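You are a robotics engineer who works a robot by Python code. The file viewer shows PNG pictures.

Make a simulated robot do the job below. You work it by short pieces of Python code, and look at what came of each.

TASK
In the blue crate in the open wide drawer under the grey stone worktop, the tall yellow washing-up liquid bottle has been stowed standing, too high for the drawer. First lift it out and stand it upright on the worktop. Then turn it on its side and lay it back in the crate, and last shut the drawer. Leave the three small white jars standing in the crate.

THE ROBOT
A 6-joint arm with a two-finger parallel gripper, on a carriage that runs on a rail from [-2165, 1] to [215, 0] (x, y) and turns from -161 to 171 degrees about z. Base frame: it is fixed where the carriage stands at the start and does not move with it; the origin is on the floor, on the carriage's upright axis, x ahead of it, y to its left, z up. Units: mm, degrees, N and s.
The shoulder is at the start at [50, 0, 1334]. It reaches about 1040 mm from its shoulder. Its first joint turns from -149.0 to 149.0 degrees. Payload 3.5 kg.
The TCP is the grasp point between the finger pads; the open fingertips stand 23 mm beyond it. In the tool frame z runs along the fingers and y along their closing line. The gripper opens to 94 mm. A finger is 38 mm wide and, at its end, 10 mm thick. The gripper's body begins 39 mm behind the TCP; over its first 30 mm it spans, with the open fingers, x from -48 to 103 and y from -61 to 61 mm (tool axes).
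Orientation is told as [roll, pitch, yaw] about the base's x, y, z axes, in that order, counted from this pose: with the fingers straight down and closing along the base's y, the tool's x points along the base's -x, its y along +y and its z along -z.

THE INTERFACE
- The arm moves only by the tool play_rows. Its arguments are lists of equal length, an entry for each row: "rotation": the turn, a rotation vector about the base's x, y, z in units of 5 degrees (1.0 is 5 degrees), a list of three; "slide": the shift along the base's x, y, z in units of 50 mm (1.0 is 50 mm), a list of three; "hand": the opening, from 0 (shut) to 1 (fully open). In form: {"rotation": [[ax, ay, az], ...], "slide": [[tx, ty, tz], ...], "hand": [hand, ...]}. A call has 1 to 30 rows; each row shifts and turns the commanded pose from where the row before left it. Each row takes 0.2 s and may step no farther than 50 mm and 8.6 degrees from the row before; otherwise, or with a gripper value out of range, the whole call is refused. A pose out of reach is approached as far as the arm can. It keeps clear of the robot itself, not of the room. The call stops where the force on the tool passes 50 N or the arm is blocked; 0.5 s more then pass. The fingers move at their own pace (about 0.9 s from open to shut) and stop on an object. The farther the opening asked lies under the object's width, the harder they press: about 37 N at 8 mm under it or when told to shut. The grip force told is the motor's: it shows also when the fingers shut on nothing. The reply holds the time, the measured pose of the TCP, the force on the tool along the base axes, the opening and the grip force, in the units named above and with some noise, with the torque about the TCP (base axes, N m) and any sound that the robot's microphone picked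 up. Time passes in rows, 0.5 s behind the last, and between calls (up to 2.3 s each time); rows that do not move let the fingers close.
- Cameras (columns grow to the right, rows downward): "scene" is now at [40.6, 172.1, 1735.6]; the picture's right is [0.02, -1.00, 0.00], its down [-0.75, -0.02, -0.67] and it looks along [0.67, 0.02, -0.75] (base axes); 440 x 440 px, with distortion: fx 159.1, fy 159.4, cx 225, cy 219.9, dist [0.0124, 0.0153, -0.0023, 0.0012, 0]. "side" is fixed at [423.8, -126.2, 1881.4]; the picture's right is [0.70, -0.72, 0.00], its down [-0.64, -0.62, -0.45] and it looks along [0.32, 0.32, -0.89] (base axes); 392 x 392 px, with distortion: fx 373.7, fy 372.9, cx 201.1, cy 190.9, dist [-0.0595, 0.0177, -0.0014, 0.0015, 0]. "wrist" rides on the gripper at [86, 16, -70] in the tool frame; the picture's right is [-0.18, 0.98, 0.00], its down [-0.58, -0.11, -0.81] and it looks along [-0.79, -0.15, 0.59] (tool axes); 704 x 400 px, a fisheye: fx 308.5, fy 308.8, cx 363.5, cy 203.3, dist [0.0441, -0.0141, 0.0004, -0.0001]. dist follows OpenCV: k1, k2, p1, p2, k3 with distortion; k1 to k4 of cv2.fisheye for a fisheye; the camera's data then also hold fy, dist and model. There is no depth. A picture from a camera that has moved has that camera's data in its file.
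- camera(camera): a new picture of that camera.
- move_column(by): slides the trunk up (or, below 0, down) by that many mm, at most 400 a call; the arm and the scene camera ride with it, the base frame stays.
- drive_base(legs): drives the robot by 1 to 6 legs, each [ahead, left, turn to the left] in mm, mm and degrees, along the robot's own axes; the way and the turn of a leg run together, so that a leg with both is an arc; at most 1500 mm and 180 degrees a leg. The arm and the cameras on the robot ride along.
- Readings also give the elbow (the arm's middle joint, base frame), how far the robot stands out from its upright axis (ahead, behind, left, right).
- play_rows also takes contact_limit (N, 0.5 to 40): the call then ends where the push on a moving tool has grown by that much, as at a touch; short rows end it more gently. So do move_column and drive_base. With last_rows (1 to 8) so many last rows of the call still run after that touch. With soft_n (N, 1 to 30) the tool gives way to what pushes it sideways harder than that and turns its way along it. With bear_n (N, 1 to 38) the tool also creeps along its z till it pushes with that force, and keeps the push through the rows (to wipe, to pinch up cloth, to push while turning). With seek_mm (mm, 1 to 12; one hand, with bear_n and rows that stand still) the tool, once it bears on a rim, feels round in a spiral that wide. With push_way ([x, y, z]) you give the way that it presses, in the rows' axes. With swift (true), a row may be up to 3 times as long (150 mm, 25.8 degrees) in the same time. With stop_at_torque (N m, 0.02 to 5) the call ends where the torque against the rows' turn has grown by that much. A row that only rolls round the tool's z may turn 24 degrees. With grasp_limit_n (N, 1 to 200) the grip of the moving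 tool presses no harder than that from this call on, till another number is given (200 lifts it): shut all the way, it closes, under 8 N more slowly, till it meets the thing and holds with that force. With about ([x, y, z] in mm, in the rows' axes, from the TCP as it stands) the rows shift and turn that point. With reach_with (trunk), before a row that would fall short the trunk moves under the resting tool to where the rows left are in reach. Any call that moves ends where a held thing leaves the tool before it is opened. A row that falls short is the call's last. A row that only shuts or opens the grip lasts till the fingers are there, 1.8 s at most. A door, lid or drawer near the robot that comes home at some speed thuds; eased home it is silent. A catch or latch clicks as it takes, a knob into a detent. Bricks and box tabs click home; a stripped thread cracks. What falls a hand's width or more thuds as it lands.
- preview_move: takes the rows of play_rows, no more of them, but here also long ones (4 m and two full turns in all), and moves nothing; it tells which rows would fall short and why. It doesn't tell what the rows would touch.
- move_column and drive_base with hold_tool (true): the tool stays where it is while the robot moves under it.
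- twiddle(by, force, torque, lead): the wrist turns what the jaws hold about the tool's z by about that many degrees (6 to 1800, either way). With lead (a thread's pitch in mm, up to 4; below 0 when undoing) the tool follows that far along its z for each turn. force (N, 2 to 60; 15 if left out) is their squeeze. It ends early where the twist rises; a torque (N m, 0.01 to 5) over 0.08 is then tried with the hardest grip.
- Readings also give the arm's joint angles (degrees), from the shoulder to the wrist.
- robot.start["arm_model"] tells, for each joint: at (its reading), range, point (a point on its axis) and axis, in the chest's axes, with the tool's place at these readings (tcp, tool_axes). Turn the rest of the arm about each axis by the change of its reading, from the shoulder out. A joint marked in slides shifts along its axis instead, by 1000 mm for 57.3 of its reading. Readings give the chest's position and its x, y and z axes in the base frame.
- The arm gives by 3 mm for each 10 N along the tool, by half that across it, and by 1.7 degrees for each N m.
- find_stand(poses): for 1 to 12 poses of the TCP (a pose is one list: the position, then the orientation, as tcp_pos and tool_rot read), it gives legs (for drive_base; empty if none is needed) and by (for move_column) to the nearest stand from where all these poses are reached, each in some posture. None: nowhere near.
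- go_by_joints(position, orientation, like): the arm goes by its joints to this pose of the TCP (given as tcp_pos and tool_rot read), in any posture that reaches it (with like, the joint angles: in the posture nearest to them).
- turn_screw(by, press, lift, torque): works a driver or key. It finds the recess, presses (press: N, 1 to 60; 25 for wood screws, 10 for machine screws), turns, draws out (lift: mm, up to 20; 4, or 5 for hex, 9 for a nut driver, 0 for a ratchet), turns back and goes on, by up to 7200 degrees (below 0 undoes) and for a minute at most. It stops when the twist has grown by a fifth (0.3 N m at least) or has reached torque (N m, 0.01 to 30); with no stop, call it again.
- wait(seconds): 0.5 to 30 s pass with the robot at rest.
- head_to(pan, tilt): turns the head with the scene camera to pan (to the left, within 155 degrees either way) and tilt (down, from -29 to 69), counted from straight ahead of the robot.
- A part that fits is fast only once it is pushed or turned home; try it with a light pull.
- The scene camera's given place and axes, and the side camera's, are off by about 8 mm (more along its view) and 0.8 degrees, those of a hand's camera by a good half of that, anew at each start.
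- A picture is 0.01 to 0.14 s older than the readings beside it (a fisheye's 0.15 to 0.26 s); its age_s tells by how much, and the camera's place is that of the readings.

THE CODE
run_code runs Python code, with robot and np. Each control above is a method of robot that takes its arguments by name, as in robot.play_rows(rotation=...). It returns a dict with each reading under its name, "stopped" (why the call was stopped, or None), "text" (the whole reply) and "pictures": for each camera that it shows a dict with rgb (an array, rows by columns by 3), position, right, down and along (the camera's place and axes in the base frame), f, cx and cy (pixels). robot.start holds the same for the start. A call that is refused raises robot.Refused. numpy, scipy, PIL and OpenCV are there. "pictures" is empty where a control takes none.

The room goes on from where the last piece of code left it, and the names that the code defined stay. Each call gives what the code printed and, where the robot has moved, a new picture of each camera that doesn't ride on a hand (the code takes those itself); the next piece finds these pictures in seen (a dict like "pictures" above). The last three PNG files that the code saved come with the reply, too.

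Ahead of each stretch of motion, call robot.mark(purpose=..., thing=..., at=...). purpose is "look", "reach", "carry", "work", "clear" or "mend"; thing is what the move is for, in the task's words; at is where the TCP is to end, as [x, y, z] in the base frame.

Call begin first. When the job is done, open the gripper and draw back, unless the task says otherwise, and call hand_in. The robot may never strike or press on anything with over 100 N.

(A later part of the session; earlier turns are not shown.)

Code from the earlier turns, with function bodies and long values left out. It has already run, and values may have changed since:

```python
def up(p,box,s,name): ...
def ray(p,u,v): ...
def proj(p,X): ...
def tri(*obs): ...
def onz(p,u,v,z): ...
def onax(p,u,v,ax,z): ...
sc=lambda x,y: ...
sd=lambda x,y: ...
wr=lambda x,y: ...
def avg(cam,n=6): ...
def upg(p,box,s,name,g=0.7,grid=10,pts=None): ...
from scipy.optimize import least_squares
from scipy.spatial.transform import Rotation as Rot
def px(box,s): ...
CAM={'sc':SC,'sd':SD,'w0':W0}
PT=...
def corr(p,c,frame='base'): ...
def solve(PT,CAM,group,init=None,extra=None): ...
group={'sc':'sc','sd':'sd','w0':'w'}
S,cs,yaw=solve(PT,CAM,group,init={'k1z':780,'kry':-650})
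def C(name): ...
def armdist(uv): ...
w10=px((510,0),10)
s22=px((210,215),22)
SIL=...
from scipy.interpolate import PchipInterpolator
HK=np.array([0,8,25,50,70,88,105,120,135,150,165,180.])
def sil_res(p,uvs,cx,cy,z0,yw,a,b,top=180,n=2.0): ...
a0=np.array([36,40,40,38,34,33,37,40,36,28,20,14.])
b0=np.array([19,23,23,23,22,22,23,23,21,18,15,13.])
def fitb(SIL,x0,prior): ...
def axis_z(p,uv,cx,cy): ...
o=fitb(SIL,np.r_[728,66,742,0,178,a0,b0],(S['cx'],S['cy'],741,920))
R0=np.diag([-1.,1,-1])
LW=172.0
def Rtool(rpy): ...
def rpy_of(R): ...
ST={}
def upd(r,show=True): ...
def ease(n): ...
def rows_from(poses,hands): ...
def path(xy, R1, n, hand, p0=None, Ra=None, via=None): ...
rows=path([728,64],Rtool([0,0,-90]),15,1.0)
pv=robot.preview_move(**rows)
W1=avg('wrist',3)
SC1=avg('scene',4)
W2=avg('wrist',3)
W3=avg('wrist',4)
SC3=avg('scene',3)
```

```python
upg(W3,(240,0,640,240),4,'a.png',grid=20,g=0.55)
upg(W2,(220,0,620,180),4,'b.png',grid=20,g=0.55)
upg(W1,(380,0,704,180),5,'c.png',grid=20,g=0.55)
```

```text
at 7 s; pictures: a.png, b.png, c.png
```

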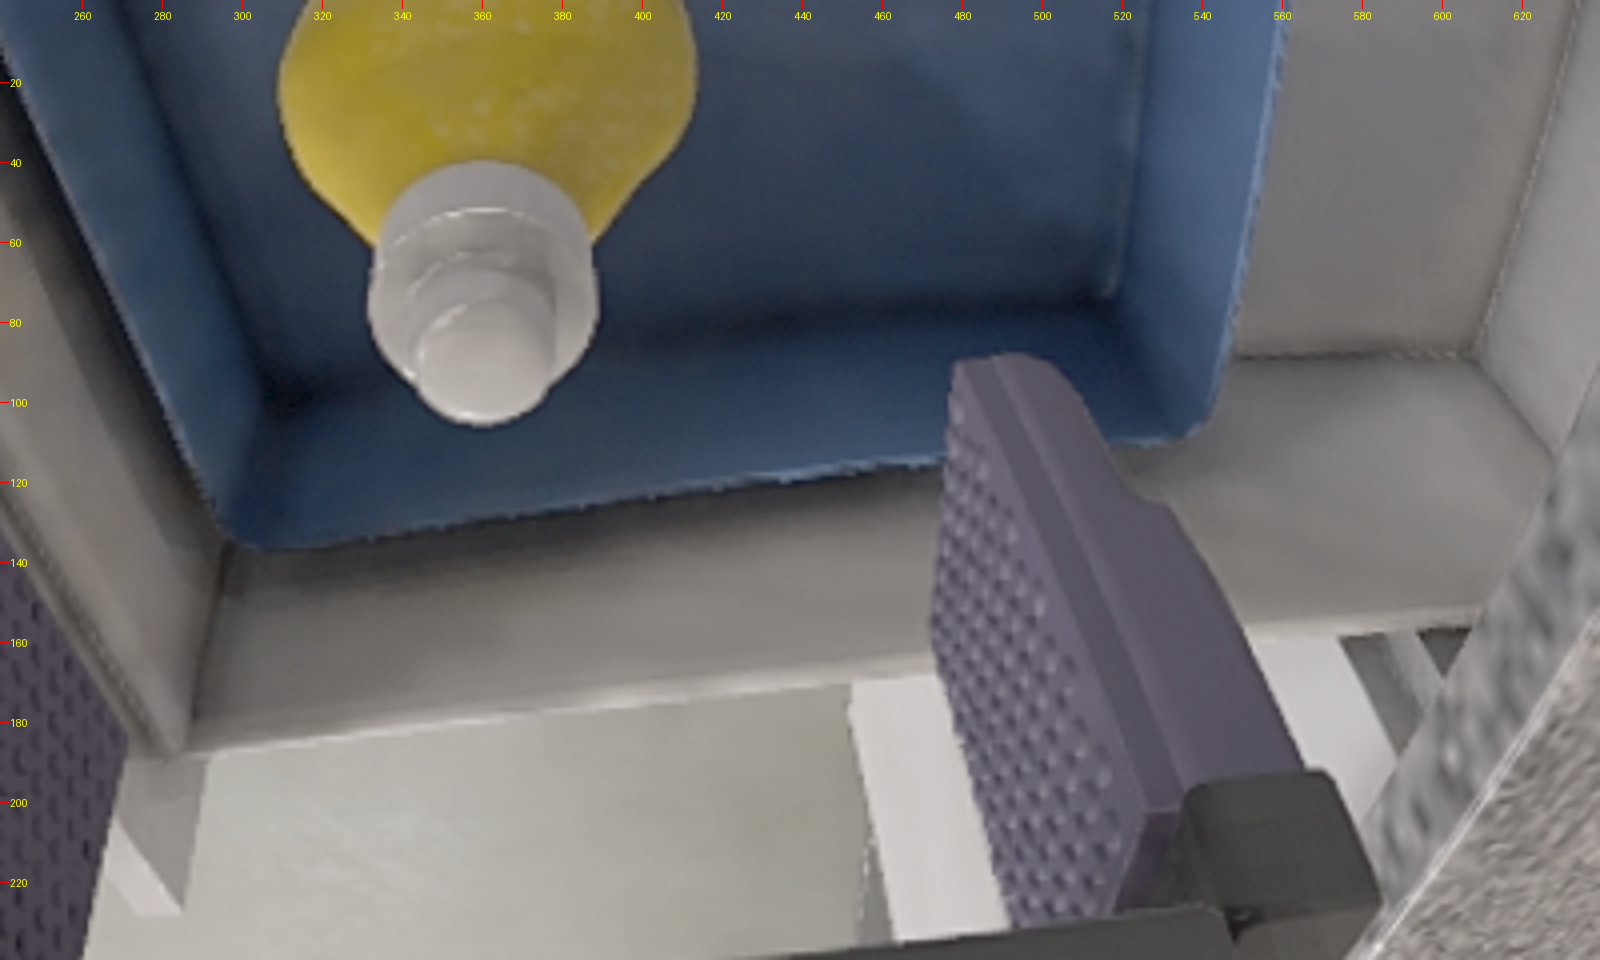

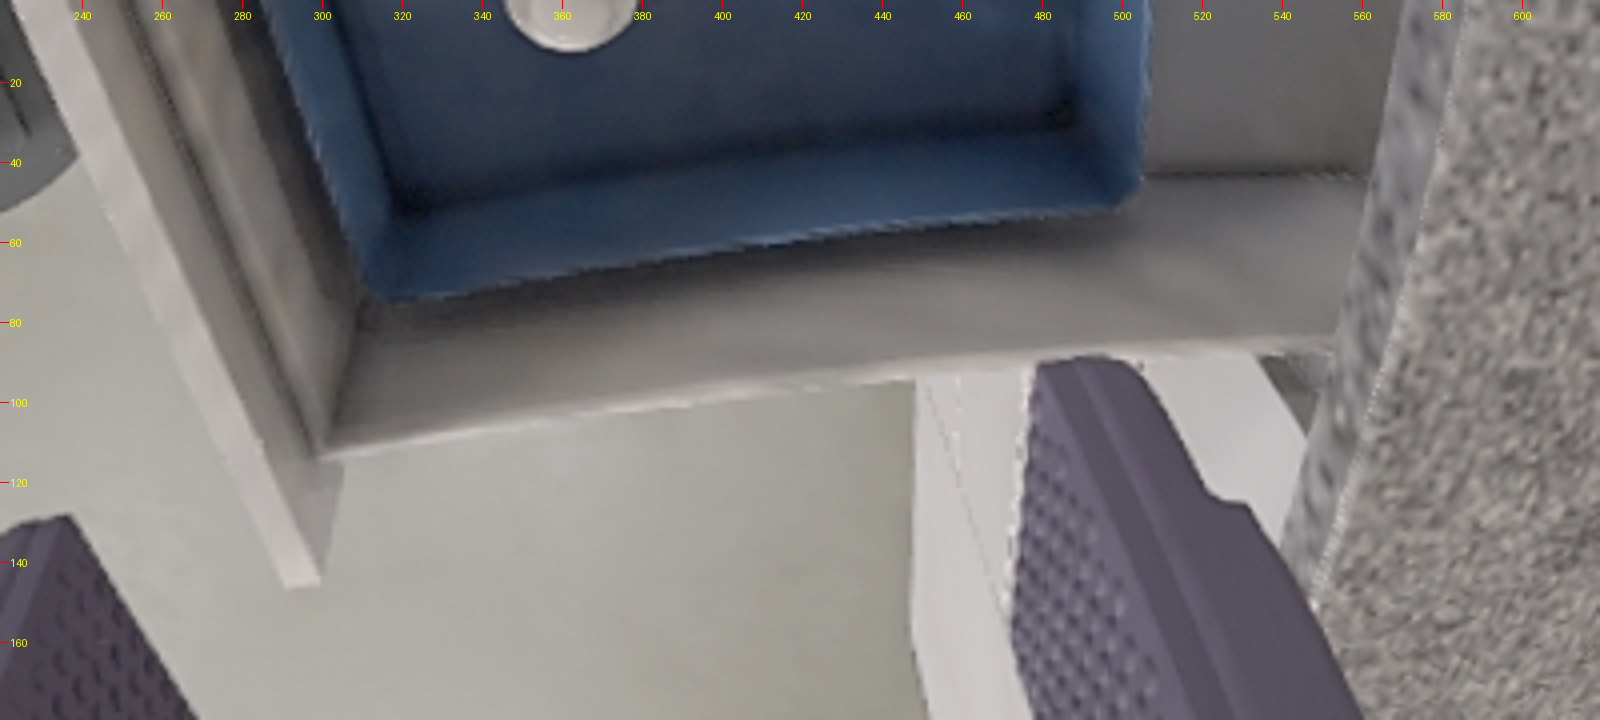

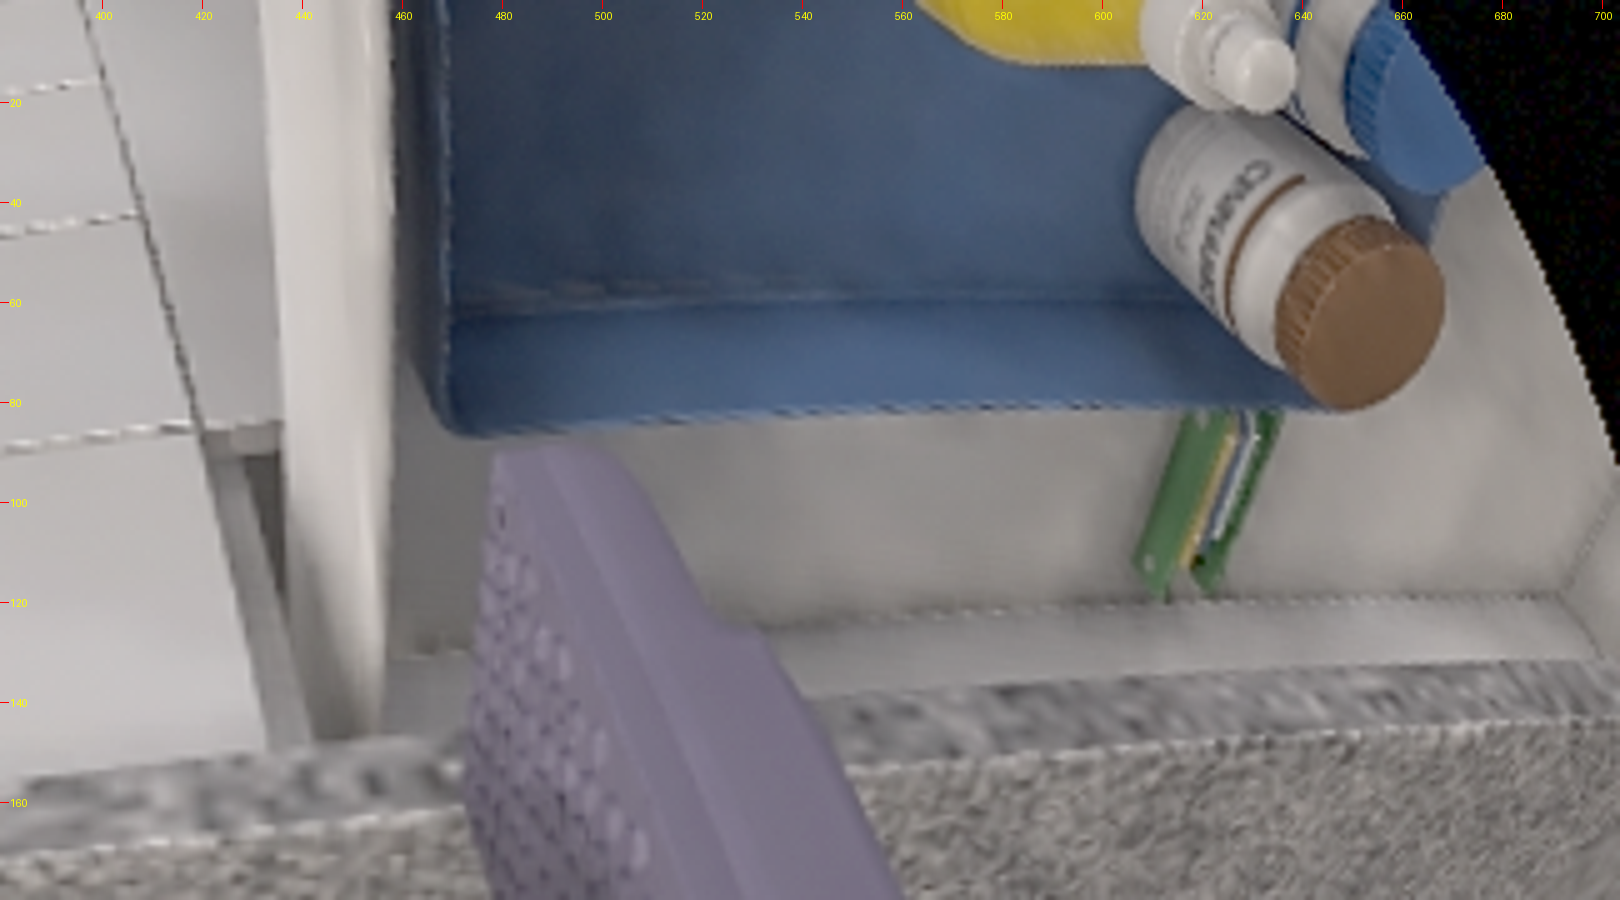

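```python
CAM.update(w1=W1,w2=W2,w3=W3,sc1=SC1,sc3=SC3); group.update(w1='w',w2='w',w3='w',sc1='sc',sc3='sc')
a3=px((240,0),4); a2=px((220,0),4); a1=px((380,0),5); f2=px((0,0),2); c3=px((120,150),5)
def add(n,c,uv): PT[n][1][c]=uv
add('cap','w3',a3(483,372)); add('cap','w1',a1(1266,77)); add('cap','w2',a2(569,17))
PT['cap'][1]['w0']=w10(955,1045)
add('brown','w1',a1(1374,328)); add('brown','sc3',c3(467,357)); add('blue','sc3',c3(461,413)); add('green','sc3',c3(455,477))
add('k1','w1',f2(570,284)); add('k2','w1',f2(603,162)); add('k3','w1',f2(625,86)); add('k4','w1',f2(642,37)); add('kr','w1',f2(321,337))
add('k1','sc3',c3(966,315)); add('k2','sc3',c3(905,407)); add('kc','sc3',c3(105,286)); add('kd','sc3',c3(433,577)); add('TL','sc3',c3(12,519)); add('BL','sc3',c3(86,603))
add('j1','w1',a1(197,427)); add('j2','w1',a1(142,215)); add('j3','w1',a1(102,82))
add('dBR','w3',a3(1474,356)); add('dBR','w1',a1(388,658)); add('dBL','w1',a1(1560,595)); add('dBL','sc3',c3(232,290)); del PT['dBR'][1]['sc']
add('TR','w2',a2(287,588)); add('TR','w3',a3(138,915)); add('TRi','w2',a2(321,584)); add('TRi','w3',a3(182,912))
PT['dfl4']=(('t12','dyr','dzf'),{'w2':a2(1200,175)}); PT['dfl5']=(('t13','dyr','dzf'),{'w3':a3(1260,356)})
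add('crFR','w1',a1(447,440)); add('crFR','w2',a2(1140,205)); add('crFR','w3',a3(1208,433))
PT['crNR']=(('crxn','cryr','crz'),{'w2':a2(373,306),'w3':a3(235,552)})
add('crFRb','w1',a1(455,318)); add('crFRb','w2',a2(1073,122)); add('crFRb','w3',a3(1118,305))
PT['crNRb']=(('crxnb','cryrb','crzb'),{'w2':a2(402,216),'w3':a3(278,405)})
PT['we9']=(('wx','t14','wz'),{'w1':a1(20,858)}); PT['we10']=(('wx','t15','wz'),{'w1':a1(1000,757)})
PT['we11']=(('wx','t16','wz'),{'w2':a2(1462,40)}); PT['we12']=(('wx','t17','wz'),{'w2':a2(1322,590)})
PT['we13']=(('wx','t18','wz'),{'w3':a3(1590,622)}); PT['we14']=(('wx','t19','wz'),{'w3':a3(1375,940)})
PT['sideTop']=(('fxi','sty','stz'),{'w2':a2(318,460),'w3':a3(175,760)})
S,cs,yaw=solve(PT,CAM,group,init=S)
def toolpts(Ps): return np.array(Ps)@ST['R'].T+ST['p']
print(proj(C('w3'),toolpts([[19,-47,23],[-19,-47,23],[19,47,23],[-19,47,23]])))
for nme,p in dict(top=(483,372),coltop=(483,305)).items(): print(nme,axis_z(C('w3'),a3(*p),S['cx'],S['cy']))
th=np.linspace(0,2*np.pi,24,endpoint=False)
ring=lambda z,r:np.c_[S['cx']+r*np.cos(th),S['cy']+r*np.sin(th),np.full(24,z)]
upg(W3,(300,0,420,120),9,'a.png',grid=20,g=0.55,pts=proj(C('w3'),np.r_[ring(S['cz'],7),ring(S['cz']-17,15),ring(S['cz']-35,15)]))
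```

```text
blue w0 [-0.1  1.2]
brown w0 [-0.6  2. ]
brown w1 [ 0.6 -1.7]
cap w0 [-0.2  4.7]
cap w1 [ 4.4 -1.3]
k1 w0 [1.7 0.3]
k2 w0 [1.2 0.4]
k2 w1 [-0.4 -1.4]
k4 w1 [-1.2 -1.6]
kc sd [ 1.6 -0. ]
kc sc3 [-0.4  1. ]
TR w2 [0.2 2.1]
TR w3 [ 1.8 -0.3]
TRi w2 [0.2 1.7]
j1 w1 [-0.7 -1.3]
j2 w1 [-0.7 -1.8]
j3 w1 [-0.2 -2.1]
crFR w0 [0.2 1.7]
crFR w1 [ 0.1 -1.8]
crFR w2 [-0.1  1.2]
crFRb sc [-0.1 -1.3]
crFRb w0 [-0.1  5.2]
dBL sc [ 1.  -0.5]
dBL w0 [4.1 1.8]
dBL w1 [ 6.4 -1.3]
dBL sc3 [ 1.  -0.7]
dBR w0 [-1.2  3.4]
dBR w1 [-1.  -1.9]
we1 w0 [0.1 1.3]
we2 w0 [0.1 1.3]
we3 w0 [0.1 3.6]
kr w1 [0.1 1. ]
dfl4 w2 [-0.  -1.8]
crNR w3 [ 0.1 -1.8]
crNRb w2 [ 0.  -1.5]
we12 w2 [-1.8 -0.3]
sideTop w2 [-0.5  3.1]
{'bx': (765.1, 2.2), 'by': (268.0, 2.7), 'crxf': (918.6, 1.4), 'crxfb': (905.7, 1.4), 'crxn': (616.9, 1.9), 'crxnb': (629.0, 2.0), 'cryl': (318.3, 2.7), 'cryr': (-79.4, 0.9), 'cryrb': (-65.1, 1.1), 'crz': (807.0, 7.7), 'crzb': (756.9, 7.8), 'cx': (725.9, 1.4), 'cy': (69.2, 1.3), 'cz': (955.5, 7.4), 'dxb': (1057.5, 3.5), 'dyl': (636.1, 4.3), 'dyr': (-87.7, 2.3), 'dzf': (757.8, 8.3), 'fx': (574.3, 1.9), 'fxi': (588.3, 1.9), 'fyl': (694.3, 4.6), 'fyr': (-143.9, 1.5), 'fzb': (707.0, 9.0), 'fzt': (897.4, 7.5), 'gx': (674.3, 1.9), 'gy': (266.4, 2.6), 'jz': (834.9, 8.2), 'k1z': (822.8, 9.0), 'k2z': (612.5, 10.8), 'k3z': (409.8, 12.7), 'k4z': (209.1, 15.5), 'kcy': (780.7, 6.9), 'kcz': (825.7, 9.7), 'kdx': (555.0, 2.8), 'kdy': (277.6, 3.2), 'kdz': (832.2, 10.1), 'kry': (-719.8, 7.1), 'kx': (969.8, 4.6), 'ky': (-409.1, 3.0), 'rx': (858.5, 2.3), 'ry': (267.7, 2.7), 'sty': (-119.6, 2.8), 'stz': (855.5, 7.8), 'u1z': (679.0, 10.9), 'u2z': (469.9, 12.9), 'u3z': (265.4, 15.5), 'u4z': (74.5, 19.6), 'ux': (989.5, 5.6), 'uy': (-151.7, 1.6), 'wx': (957.4, 3.0), 'wz': (935.2, 7.9)}
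{'sc': array([-5.86, -6.08, -1.8 ,  0.47,  0.25, -0.81]), 'sd': array([-18.84,   3.07,  -6.9 ,  -0.28,  -0.06,  -0.77]), 'w': array([-0.44, -8.28, -7.21, -1.16,  0.23,  0.02])} 0.4747188184458204 123.13708095246405
[[247.51229742 146.45267767]
 [280.99993479 198.22412103]
 [476.39207245 113.64161503]
 [469.27956703 176.47271417]]
top (956.5, 0.2)
coltop (940.2, 0.1)
at 7 s; pictures: a.png
```

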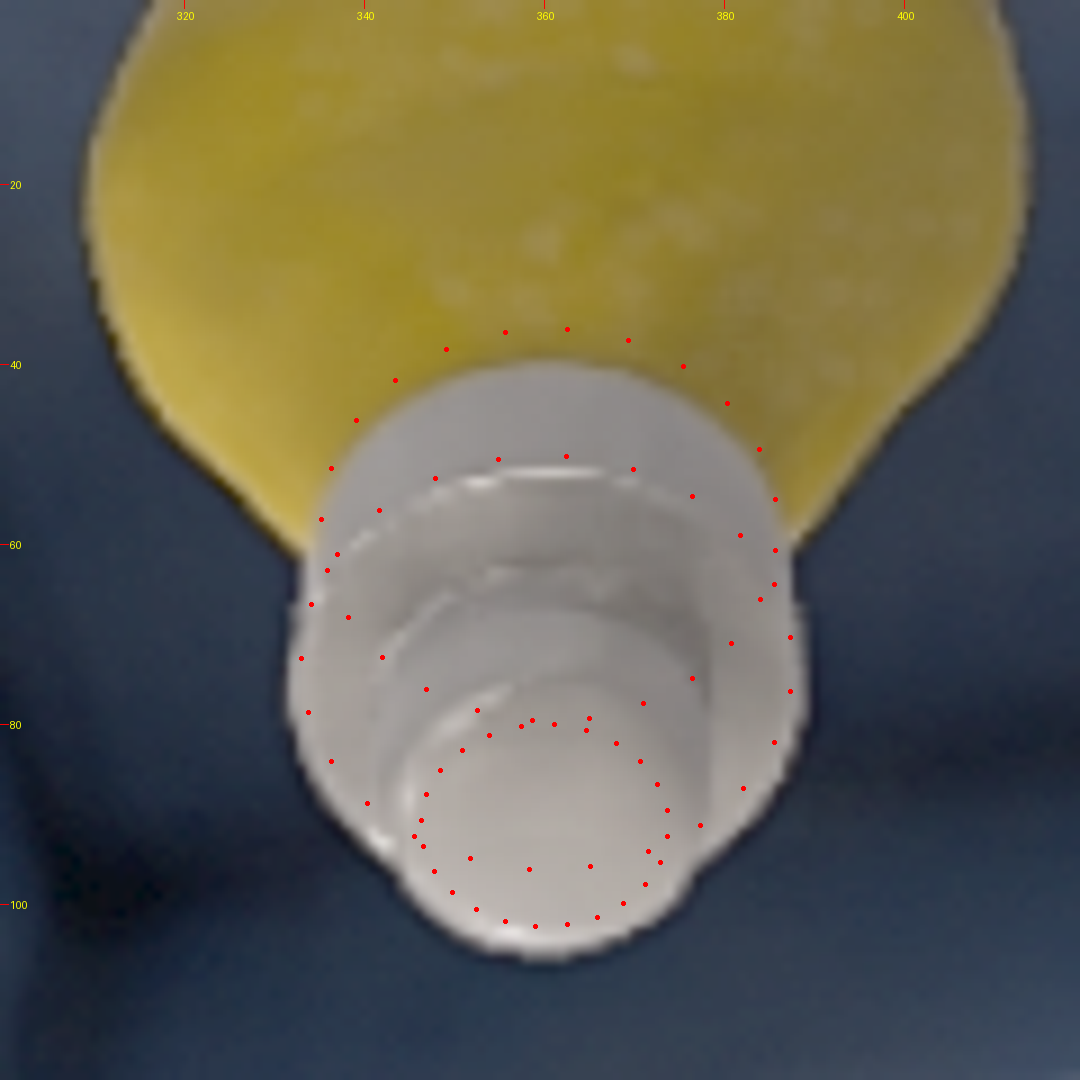

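```python
print(proj(W3,toolpts([[19,-47,23],[-19,-47,23],[19,47,23],[-19,47,23]])))
for k in ('w0','w1','w2','w3'): print(k,CAM[k]['position'].round(1),CAM[k]['along'].round(4),CAM[k]['right'].round(4))
ps=[robot.camera(camera='wrist') for _ in range(5)]
for r in ps: print(r.get('tcp_pos'),r.get('tool_rot'),r['pictures']['wrist']['position'],r['pictures']['wrist']['along'])
upg(W3,(150,80,300,270),6,'a.png',grid=10,g=0.55,pts=proj(W3,toolpts([[19,-47,23],[-19,-47,23],[19,-47,0],[-19,-47,0]])))
upg(W3,(450,60,600,250),6,'b.png',grid=10,g=0.55,pts=proj(W3,toolpts([[19,47,23],[-19,47,23],[19,47,0],[-19,47,0]])))
```

```text
[[242.56835421 129.77195488]
 [277.65235152 187.49130887]
 [481.57551095  93.05839189]
 [474.51386137 163.26558876]]
w0 [ 502.3 -201.5 1231.7] [ 0.7928 -0.1491 -0.591 ] [ 0.1839  0.9829 -0.0011]
w1 [ 637.2 -201.1 1230.4] [ 0.7912 -0.1475 -0.5935] [0.1832 0.9831 0.    ]
w2 [ 743.1  150.  1231.8] [-0.1498 -0.7957 -0.5868] [ 0.983  -0.1832 -0.0026]
w3 [ 742.5  148.4 1090.7] [-0.1487 -0.7958 -0.587 ] [ 0.9834 -0.1816 -0.0029]
None None [ 742.5  148.4 1090.7] [-0.1487 -0.7958 -0.587 ]
None None [ 742.5  148.4 1090.7] [-0.1487 -0.7958 -0.587 ]
None None [ 742.5  148.4 1090.7] [-0.1487 -0.7958 -0.587 ]
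None None [ 742.5  148.4 1090.7] [-0.1487 -0.7958 -0.587 ]
None None [ 742.5  148.4 1090.7] [-0.1487 -0.7958 -0.587 ]
at 7 s; pictures: a.png, b.png
```

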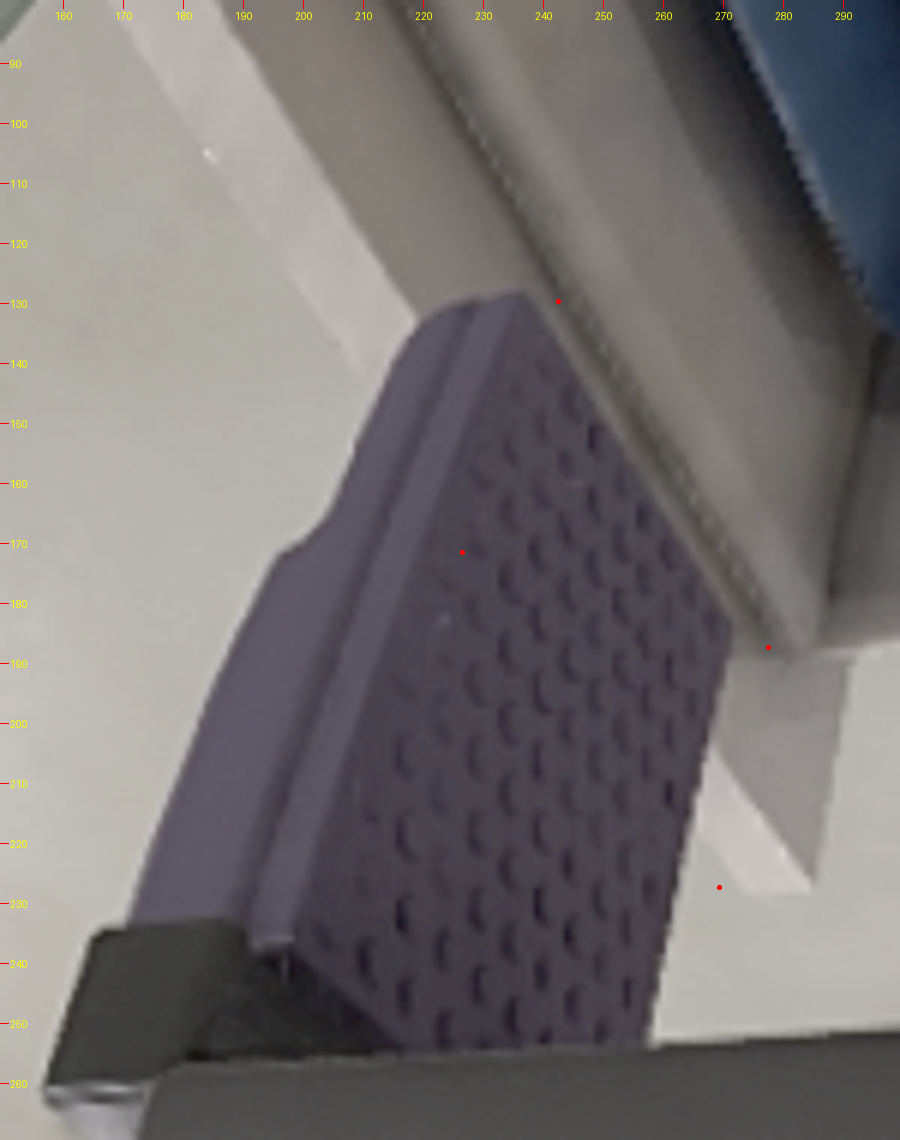

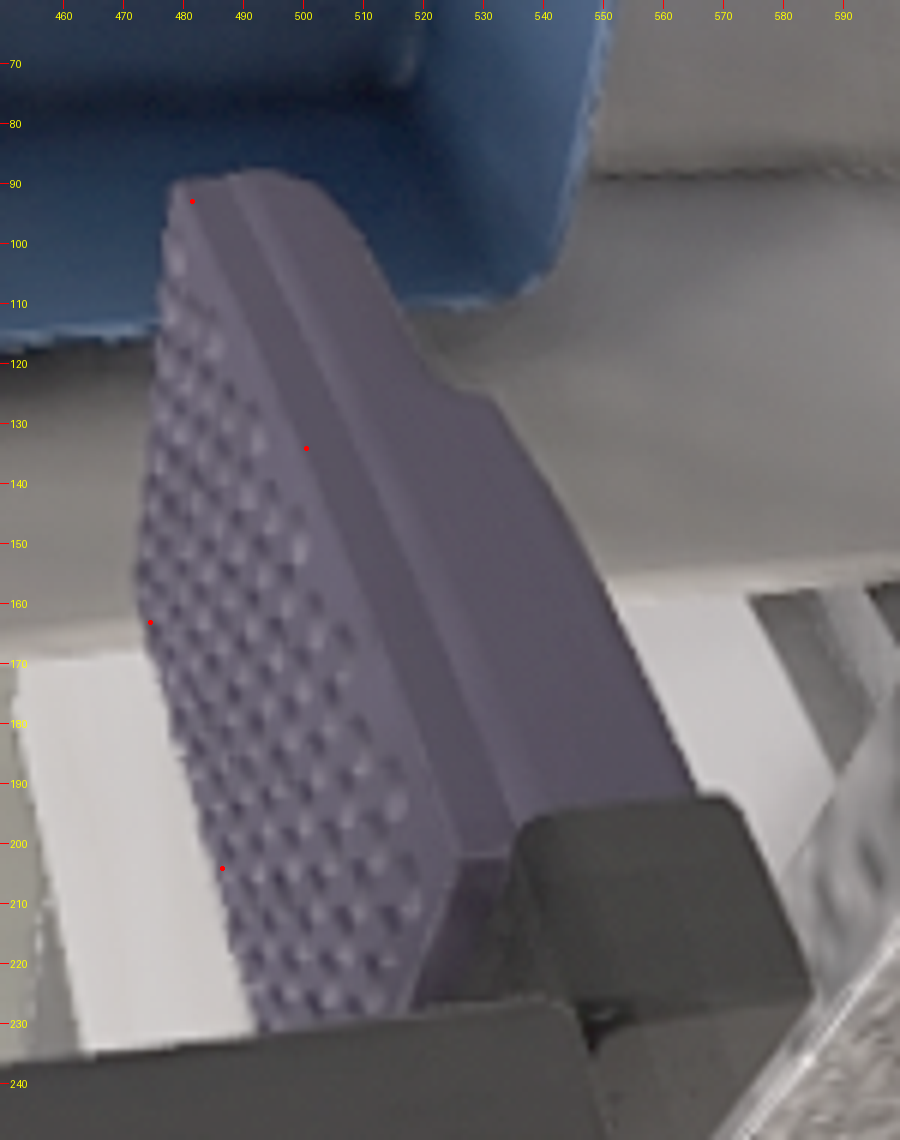

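```python
# nominal wrist camera in the tool frame
Rw=ST['R']; 
WT=dict(W3); WT['position']=np.array([86.,16,-70])
for k in ('right','down','along'): WT[k]=Rw.T@W3[k]
print(WT['right'],WT['down'],WT['along'])
FING=np.array([[19,-47,23],[-19,-47,23],[19,47,23],[-19,47,23.]]); FUV=np.array([[236.5,127.5],[271.7,183.5],[478,89],[471.8,157]])
def solve2(PT,CAM,group,init,verb=True):
    syms=sorted({s for v in PT.values() for s in v[0]}); x0=dict(init)
    for n,(sy,ob) in PT.items():
        if any(s not in x0 for s in sy):
            if len(ob)>1: X=tri(*[(CAM[c],*uv) for c,uv in ob.items()])[0]
            else:
                c,uv=list(ob.items())[0]; k=[i for i in (2,0,1) if sy[i] in x0][0]; X=onax(CAM[c],*uv,k,x0[sy[k]])
            for s,v in zip(sy,X): x0.setdefault(s,v)
    G=sorted(set(group.values())); V=[c for c in CAM if group[c]!='sd']; ns=len(syms)
    def unpack(x):
        S=dict(zip(syms,x)); cs={g:x[ns+6*i:ns+6*i+6] for i,g in enumerate(G)}
        pv={c:x[ns+6*len(G)+6*i:ns+6*len(G)+6*i+6] for i,c in enumerate(V)}
        return S,cs,pv,x[-1]
    def res(x,verb=False):
        S,cs,pv,yaw=unpack(x); r=[]
        Rz=Rot.from_euler('z',yaw,degrees=True).as_matrix(); O=np.array([780,100,0.])
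        for c in CAM:
            ns_=[n for n in PT if c in PT[n][1]]
            if not ns_: continue
            X=(np.array([[S[s] for s in PT[n][0]] for n in ns_])-O)@Rz.T+O
            e=proj(corr(CAM[c],cs[group[c]]+pv.get(c,0)),X)-np.array([PT[n][1][c] for n in ns_])
            r+=list((e/(0.5 if group[c]!='w' else 0.9)).ravel())
            if verb:
                for n,ee in zip(ns_,e):
                    if np.abs(ee).max()>1.6: print(n,c,ee.round(1))
        e=proj(corr(WT,cs['w']),FING)-FUV; r+=list(e.ravel()/1.5)
        if verb: print('fing',e.round(1).tolist())
        for g in G:
            k=0.55 if g=='w' else 1
            r+=list(cs[g][:3]/(np.array([5,5,8])*k))+list(cs[g][3:]/(0.5*k))
        for c in V: r+=list(pv[c][:3]/1.3)+list(pv[c][3:]/0.2)
        r.append(yaw/3)
        return np.array(r)
    x=np.array([x0[s] for s in syms]+[0]*(6*len(G)+6*len(V)+1),float)
    o=least_squares(res,x,loss='soft_l1',x_scale='jac',max_nfev=80)
    res(o.x,verb); S,cs,pv,yaw=unpack(o.x)
    print({s:round(S[s],1) for s in syms if s[0]!='t'}); print({g:c.round(2) for g,c in cs.items()},round(yaw,2),o.cost)
    if verb: print({g:c.round(1).tolist() for g,c in pv.items()})
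    return S,cs,pv,yaw
S,cs,pv,yaw=solve2(PT,CAM,group,S)
def C(name): return corr(CAM[name],cs[group[name]]+pv.get(name,0))
upg(W3,(300,0,420,120),9,'a.png',grid=20,g=0.55,pts=proj(C('w3'),np.r_[ring(S['cz'],8),ring(S['cz']-17,15.5),ring(S['cz']-32,15.5)]))
```

```text
[-0.18672176  0.98244436  0.00077429] [-0.58268394 -0.11013411 -0.80517223] [-0.79089313 -0.15079547  0.59306586]
crFRb w0 [-0.3  2.8]
dBL w0 [3.3 0.1]
dBR w0 [-1.1  1.7]
dBL w1 [4.5 0.7]
dfl4 w2 [-0.  -2.2]
crNRb w2 [ 0.5 -2.4]
sideTop w2 [0.  1.7]
fing [[0.7, -1.2], [1.3, 1.1], [-0.5, -0.2], [-0.9, 3.0]]
{'bx': 765.7, 'by': 258.2, 'crxf': 916.5, 'crxfb': 904.0, 'crxn': 622.0, 'crxnb': 633.5, 'cryl': 309.5, 'cryr': -80.1, 'cryrb': -65.7, 'crz': 814.7, 'crzb': 763.9, 'cx': 727.2, 'cy': 63.2, 'cz': 962.6, 'dxb': 1052.5, 'dyl': 622.2, 'dyr': -87.0, 'dzf': 765.0, 'fx': 580.1, 'fxi': 594.1, 'fyl': 680.9, 'fyr': -144.5, 'fzb': 714.1, 'fzt': 900.6, 'gx': 677.2, 'gy': 257.1, 'jz': 847.2, 'k1z': 842.9, 'k2z': 641.5, 'k3z': 442.6, 'k4z': 246.3, 'kcy': 753.1, 'kcz': 847.6, 'kdx': 560.4, 'kdy': 269.0, 'kdz': 840.7, 'kry': -692.3, 'kx': 955.6, 'ky': -397.7, 'rx': 854.6, 'ry': 257.8, 'sty': -120.3, 'stz': 859.5, 'u1z': 704.4, 'u2z': 501.0, 'u3z': 300.7, 'u4z': 118.7, 'ux': 974.9, 'uy': -150.6, 'wx': 955.5, 'wz': 939.3}
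{'sc': array([ -0.46, -12.33,  11.62,   0.4 ,   0.33,  -0.65]), 'sd': array([-7.17,  0.24,  8.42, -0.47, -0.31, -0.44]), 'w': array([ 1.24,  1.76,  0.83, -0.24,  0.28,  0.01])} 0.25 73.25838416683249
{'sc': [-0.1, -0.1, 0.6, 0.0, 0.0, -0.1], 'w0': [-0.3, 0.7, 0.3, -0.4, 0.1, 0.2], 'w1': [-1.0, -1.0, -7.0, 0.1, 0.0, -0.2], 'w2': [0.4, -0.2, 0.3, 0.0, -0.0, -0.1], 'w3': [0.4, -0.7, -0.9, 0.1, 0.0, 0.0], 'sc1': [0.0, 0.0, 0.0, -0.0, -0.0, 0.0], 'sc3': [0.1, -0.2, -0.4, 0.0, 0.0, 0.0]}
at 7 s; pictures: a.png
```

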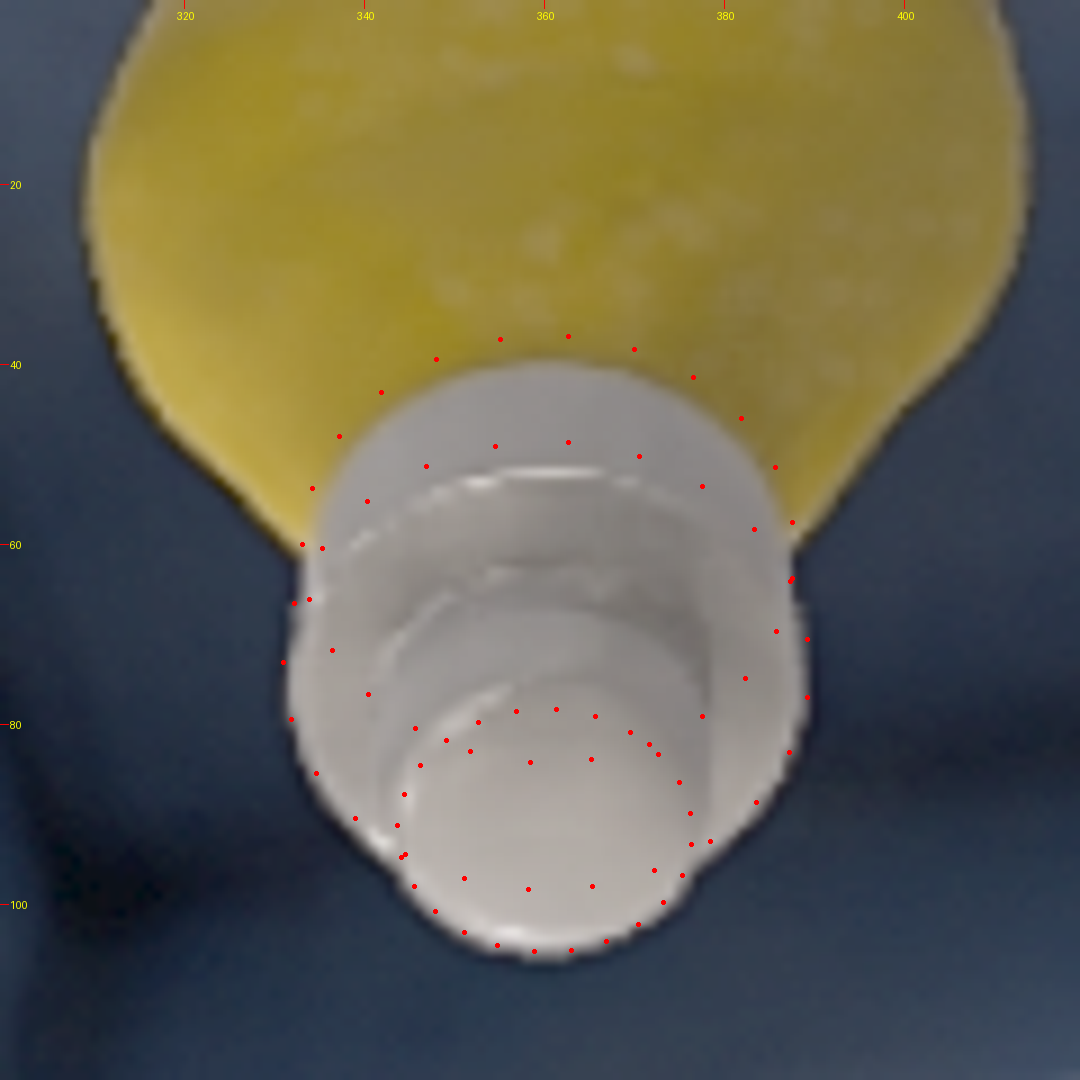

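```python
robot.mark(purpose='reach',thing='yellow washing-up liquid bottle',at=[727,63,951])
upd(robot.move_column(by=951-ST['p'][2]))
W4=avg('wrist',3); SC4=avg('scene',3); SD4=avg('side',3)
CAM['w4']=W4; group['w4']='w'
upg(W4,(270,60,460,250),6,'a.png',grid=20,g=0.55,pts=proj(C('w4'),np.r_[ring(S['cz'],8),ring(S['cz']-17,15),ring(S['cz']-31,15)]))
upg(W4,(0,0,704,400),2,'c.png',grid=50)
```

```text
{'stopped': None, 'clock': 8.0, 'tcp_pos': [726.1, 63.8, 951.1], 'tool_rot': [-0.2, -0.4, -89.7], 'contact_force': [1.2, 0.0, 0.4], 'wrist_torque': [0.0, 0.02, 0.01], 'finger_gap': 94.0, 'grip_force': 0.0, 'joint angles': [-6.8, 0.0, 4.2, 4.2, -0.3, -90.2, 96.6], 'robot x, y, heading': [130.5, 2.4, 0.0], 'chest position': [131.7, -1.1, 1122.1]}
at 8 s; pictures: scene, side, a.png, c.png
```

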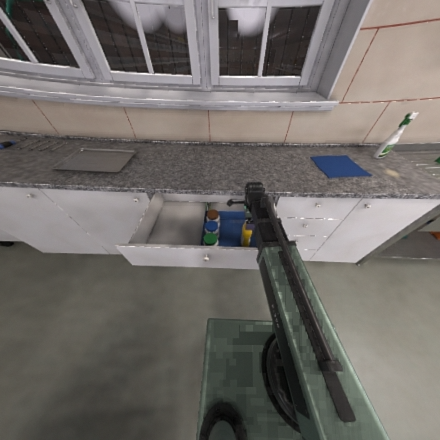

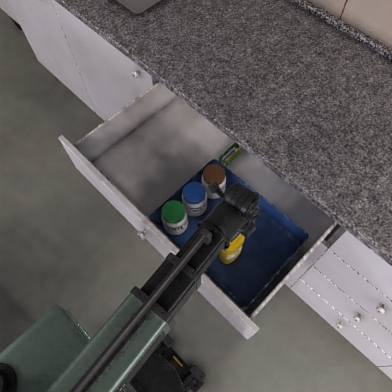

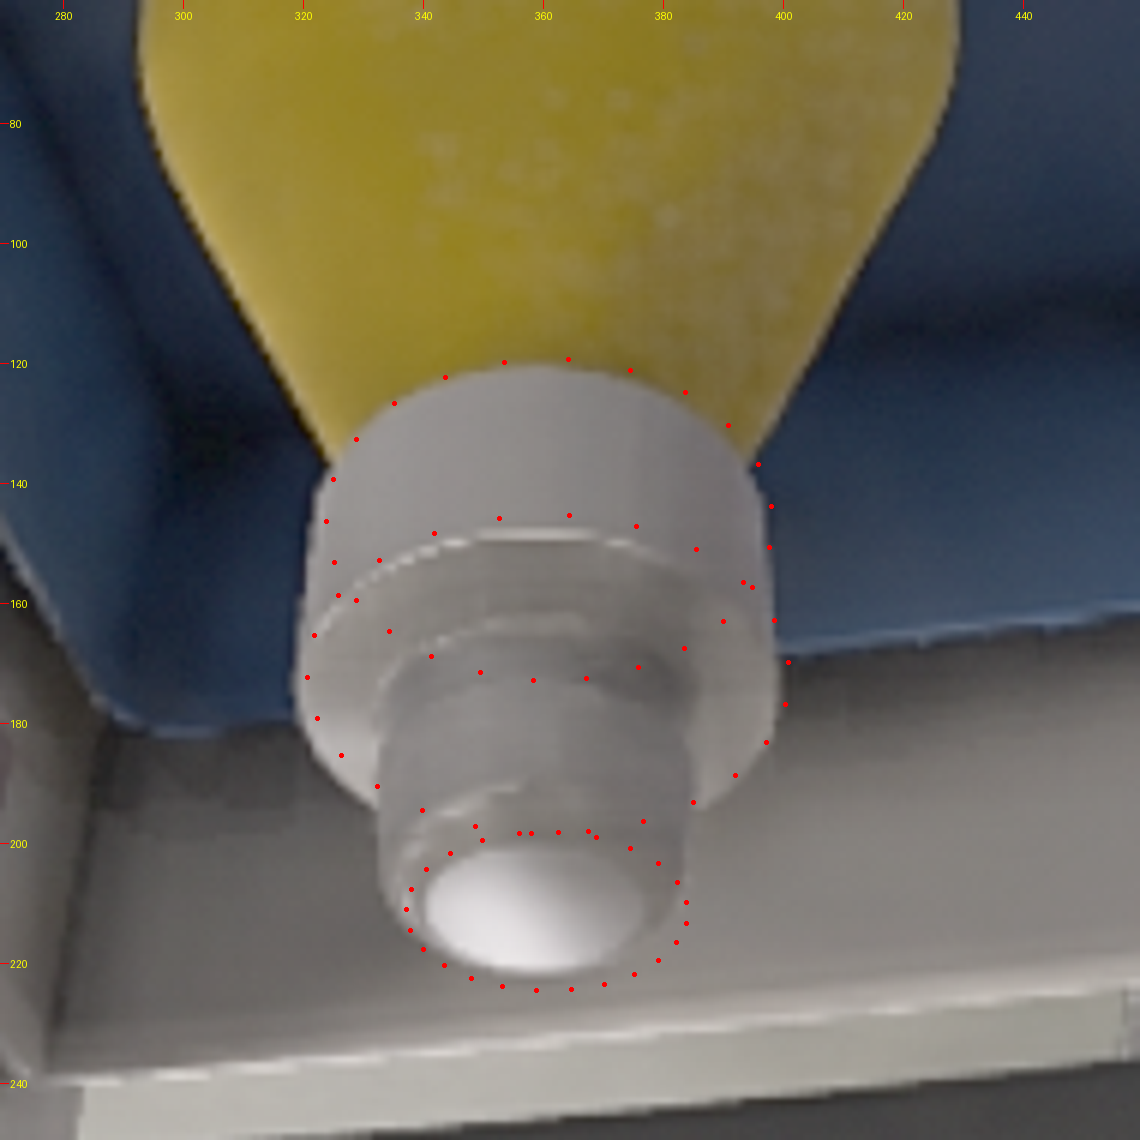

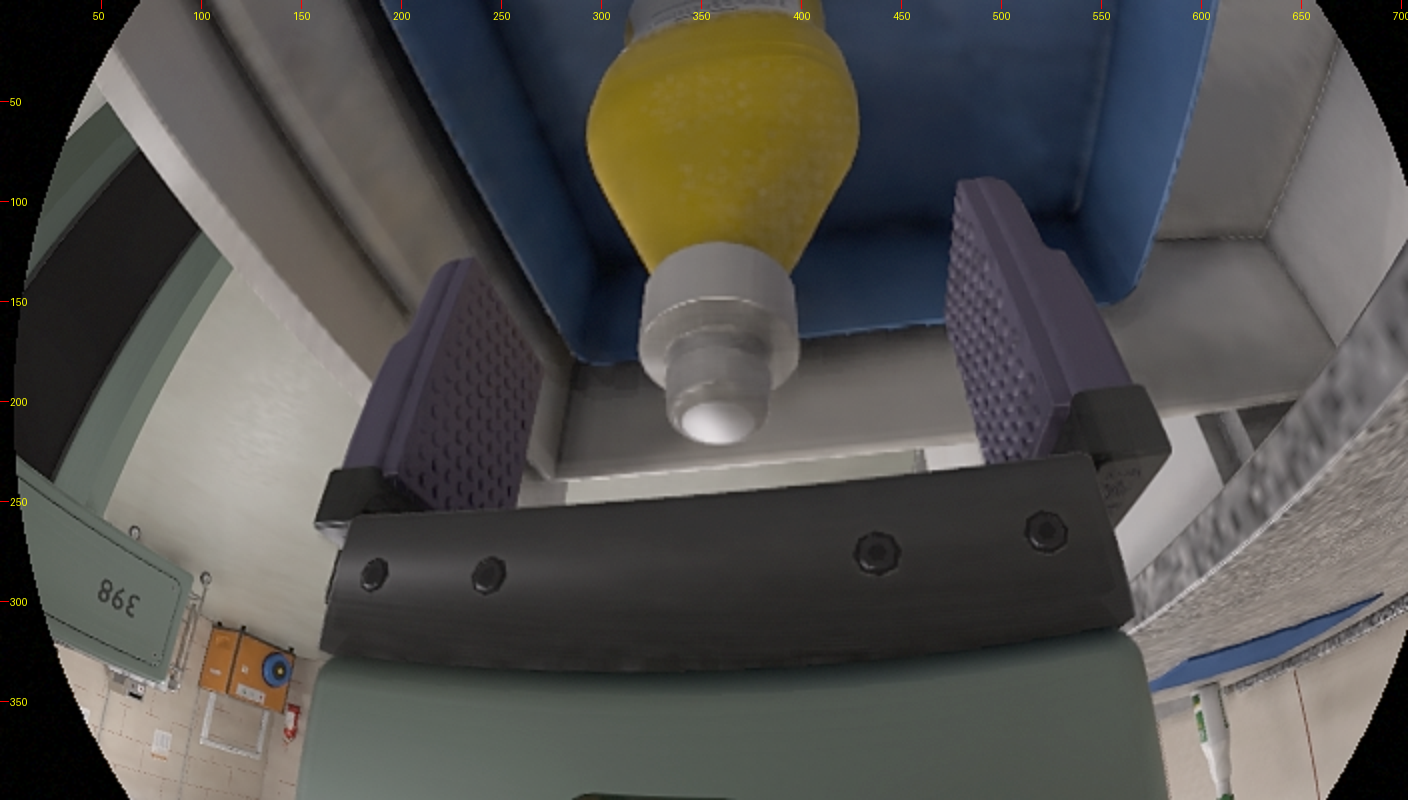

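```python
upd(robot.play_rows(rotation=[[0,0,0]],slide=[[0,0,0]],hand=[0.0]))
print(ST['r']['text'])
W5=avg('wrist',2)
upg(W5,(0,0,704,400),2,'a.png',grid=50)
if 24<ST['r']['finger_gap']<36:
    ZG=ST['p'][2]
    robot.mark(purpose='carry',thing='yellow washing-up liquid bottle',at=[1030,130,1132])
    upd(robot.move_column(by=1172-ST['p'][2]))
    W6=avg('wrist',2); SC6=avg('scene',4); SD6=avg('side',3)
    upg(W6,(0,0,704,400),2,'c.png',grid=50)
    upg(SC6,(170,150,330,310),6,'b.png',grid=20)
```

```text
{'stopped': None, 'clock': 9.3, 'tcp_pos': [726.1, 63.9, 951.1], 'tool_rot': [-0.2, -0.4, -89.7], 'contact_force': [-0.4, 0.8, -0.5], 'wrist_torque': [0.0, -0.04, 0.01], 'finger_gap': 30.0, 'grip_force': 37.5, 'joint angles': [-6.8, 0.0, 4.2, 4.2, -0.3, -90.2, 96.6], 'robot x, y, heading': [130.5, 2.4, 0.0], 'chest position': [131.8, -1.1, 1122.2]}
clock: 9.3
tcp_pos: [726.1, 63.9, 951.1]
tool_rot: [-0.2, -0.4, -89.7]
contact_force: [-0.4, 0.8, -0.5]
mean force: [-0.03, -0.01, -0.08]
wrist_torque: [0.0, -0.04, 0.01]
finger_gap: 30.0
grip_force: 37.5
joint angles: [-6.8, 0.0, 4.2, 4.2, -0.3, -90.2, 96.6]
elbow: [627.3, 53.7, 1124.2]
joints allow a turn about the tool's z of: [70.0, -260.0]
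trunk travel left (down, up): [-648.0, 322.0]
robot x, y, heading: [130.5, 2.4, 0.0]
stands out: [642.0, 2508.0, 233.0, 219.0]
chest position: [131.8, -1.1, 1122.2]
chest axes: [[1.0, 0.0, 0.0], [0.0, 1.0, 0.0], [0.0, 0.0, 1.0]]
head pan, tilt: [1.4, 48.3]
{'stopped': None, 'clock': 12.2, 'tcp_pos': [725.8, 63.8, 1172.2], 'tool_rot': [-0.2, -0.4, -89.7], 'contact_force': [0.8, 0.2, -3.0], 'wrist_torque': [0.02, 0.04, -0.02], 'finger_gap': 30.0, 'grip_force': 36.7, 'joint angles': [-6.8, 0.0, 4.2, 4.2, -0.3, -90.2, 96.6], 'robot x, y, heading': [130.5, 2.4, 0.0], 'chest position': [132.0, 0.6, 1345.0]}
at 12 s; pictures: scene, side, a.png, c.png, b.png
```

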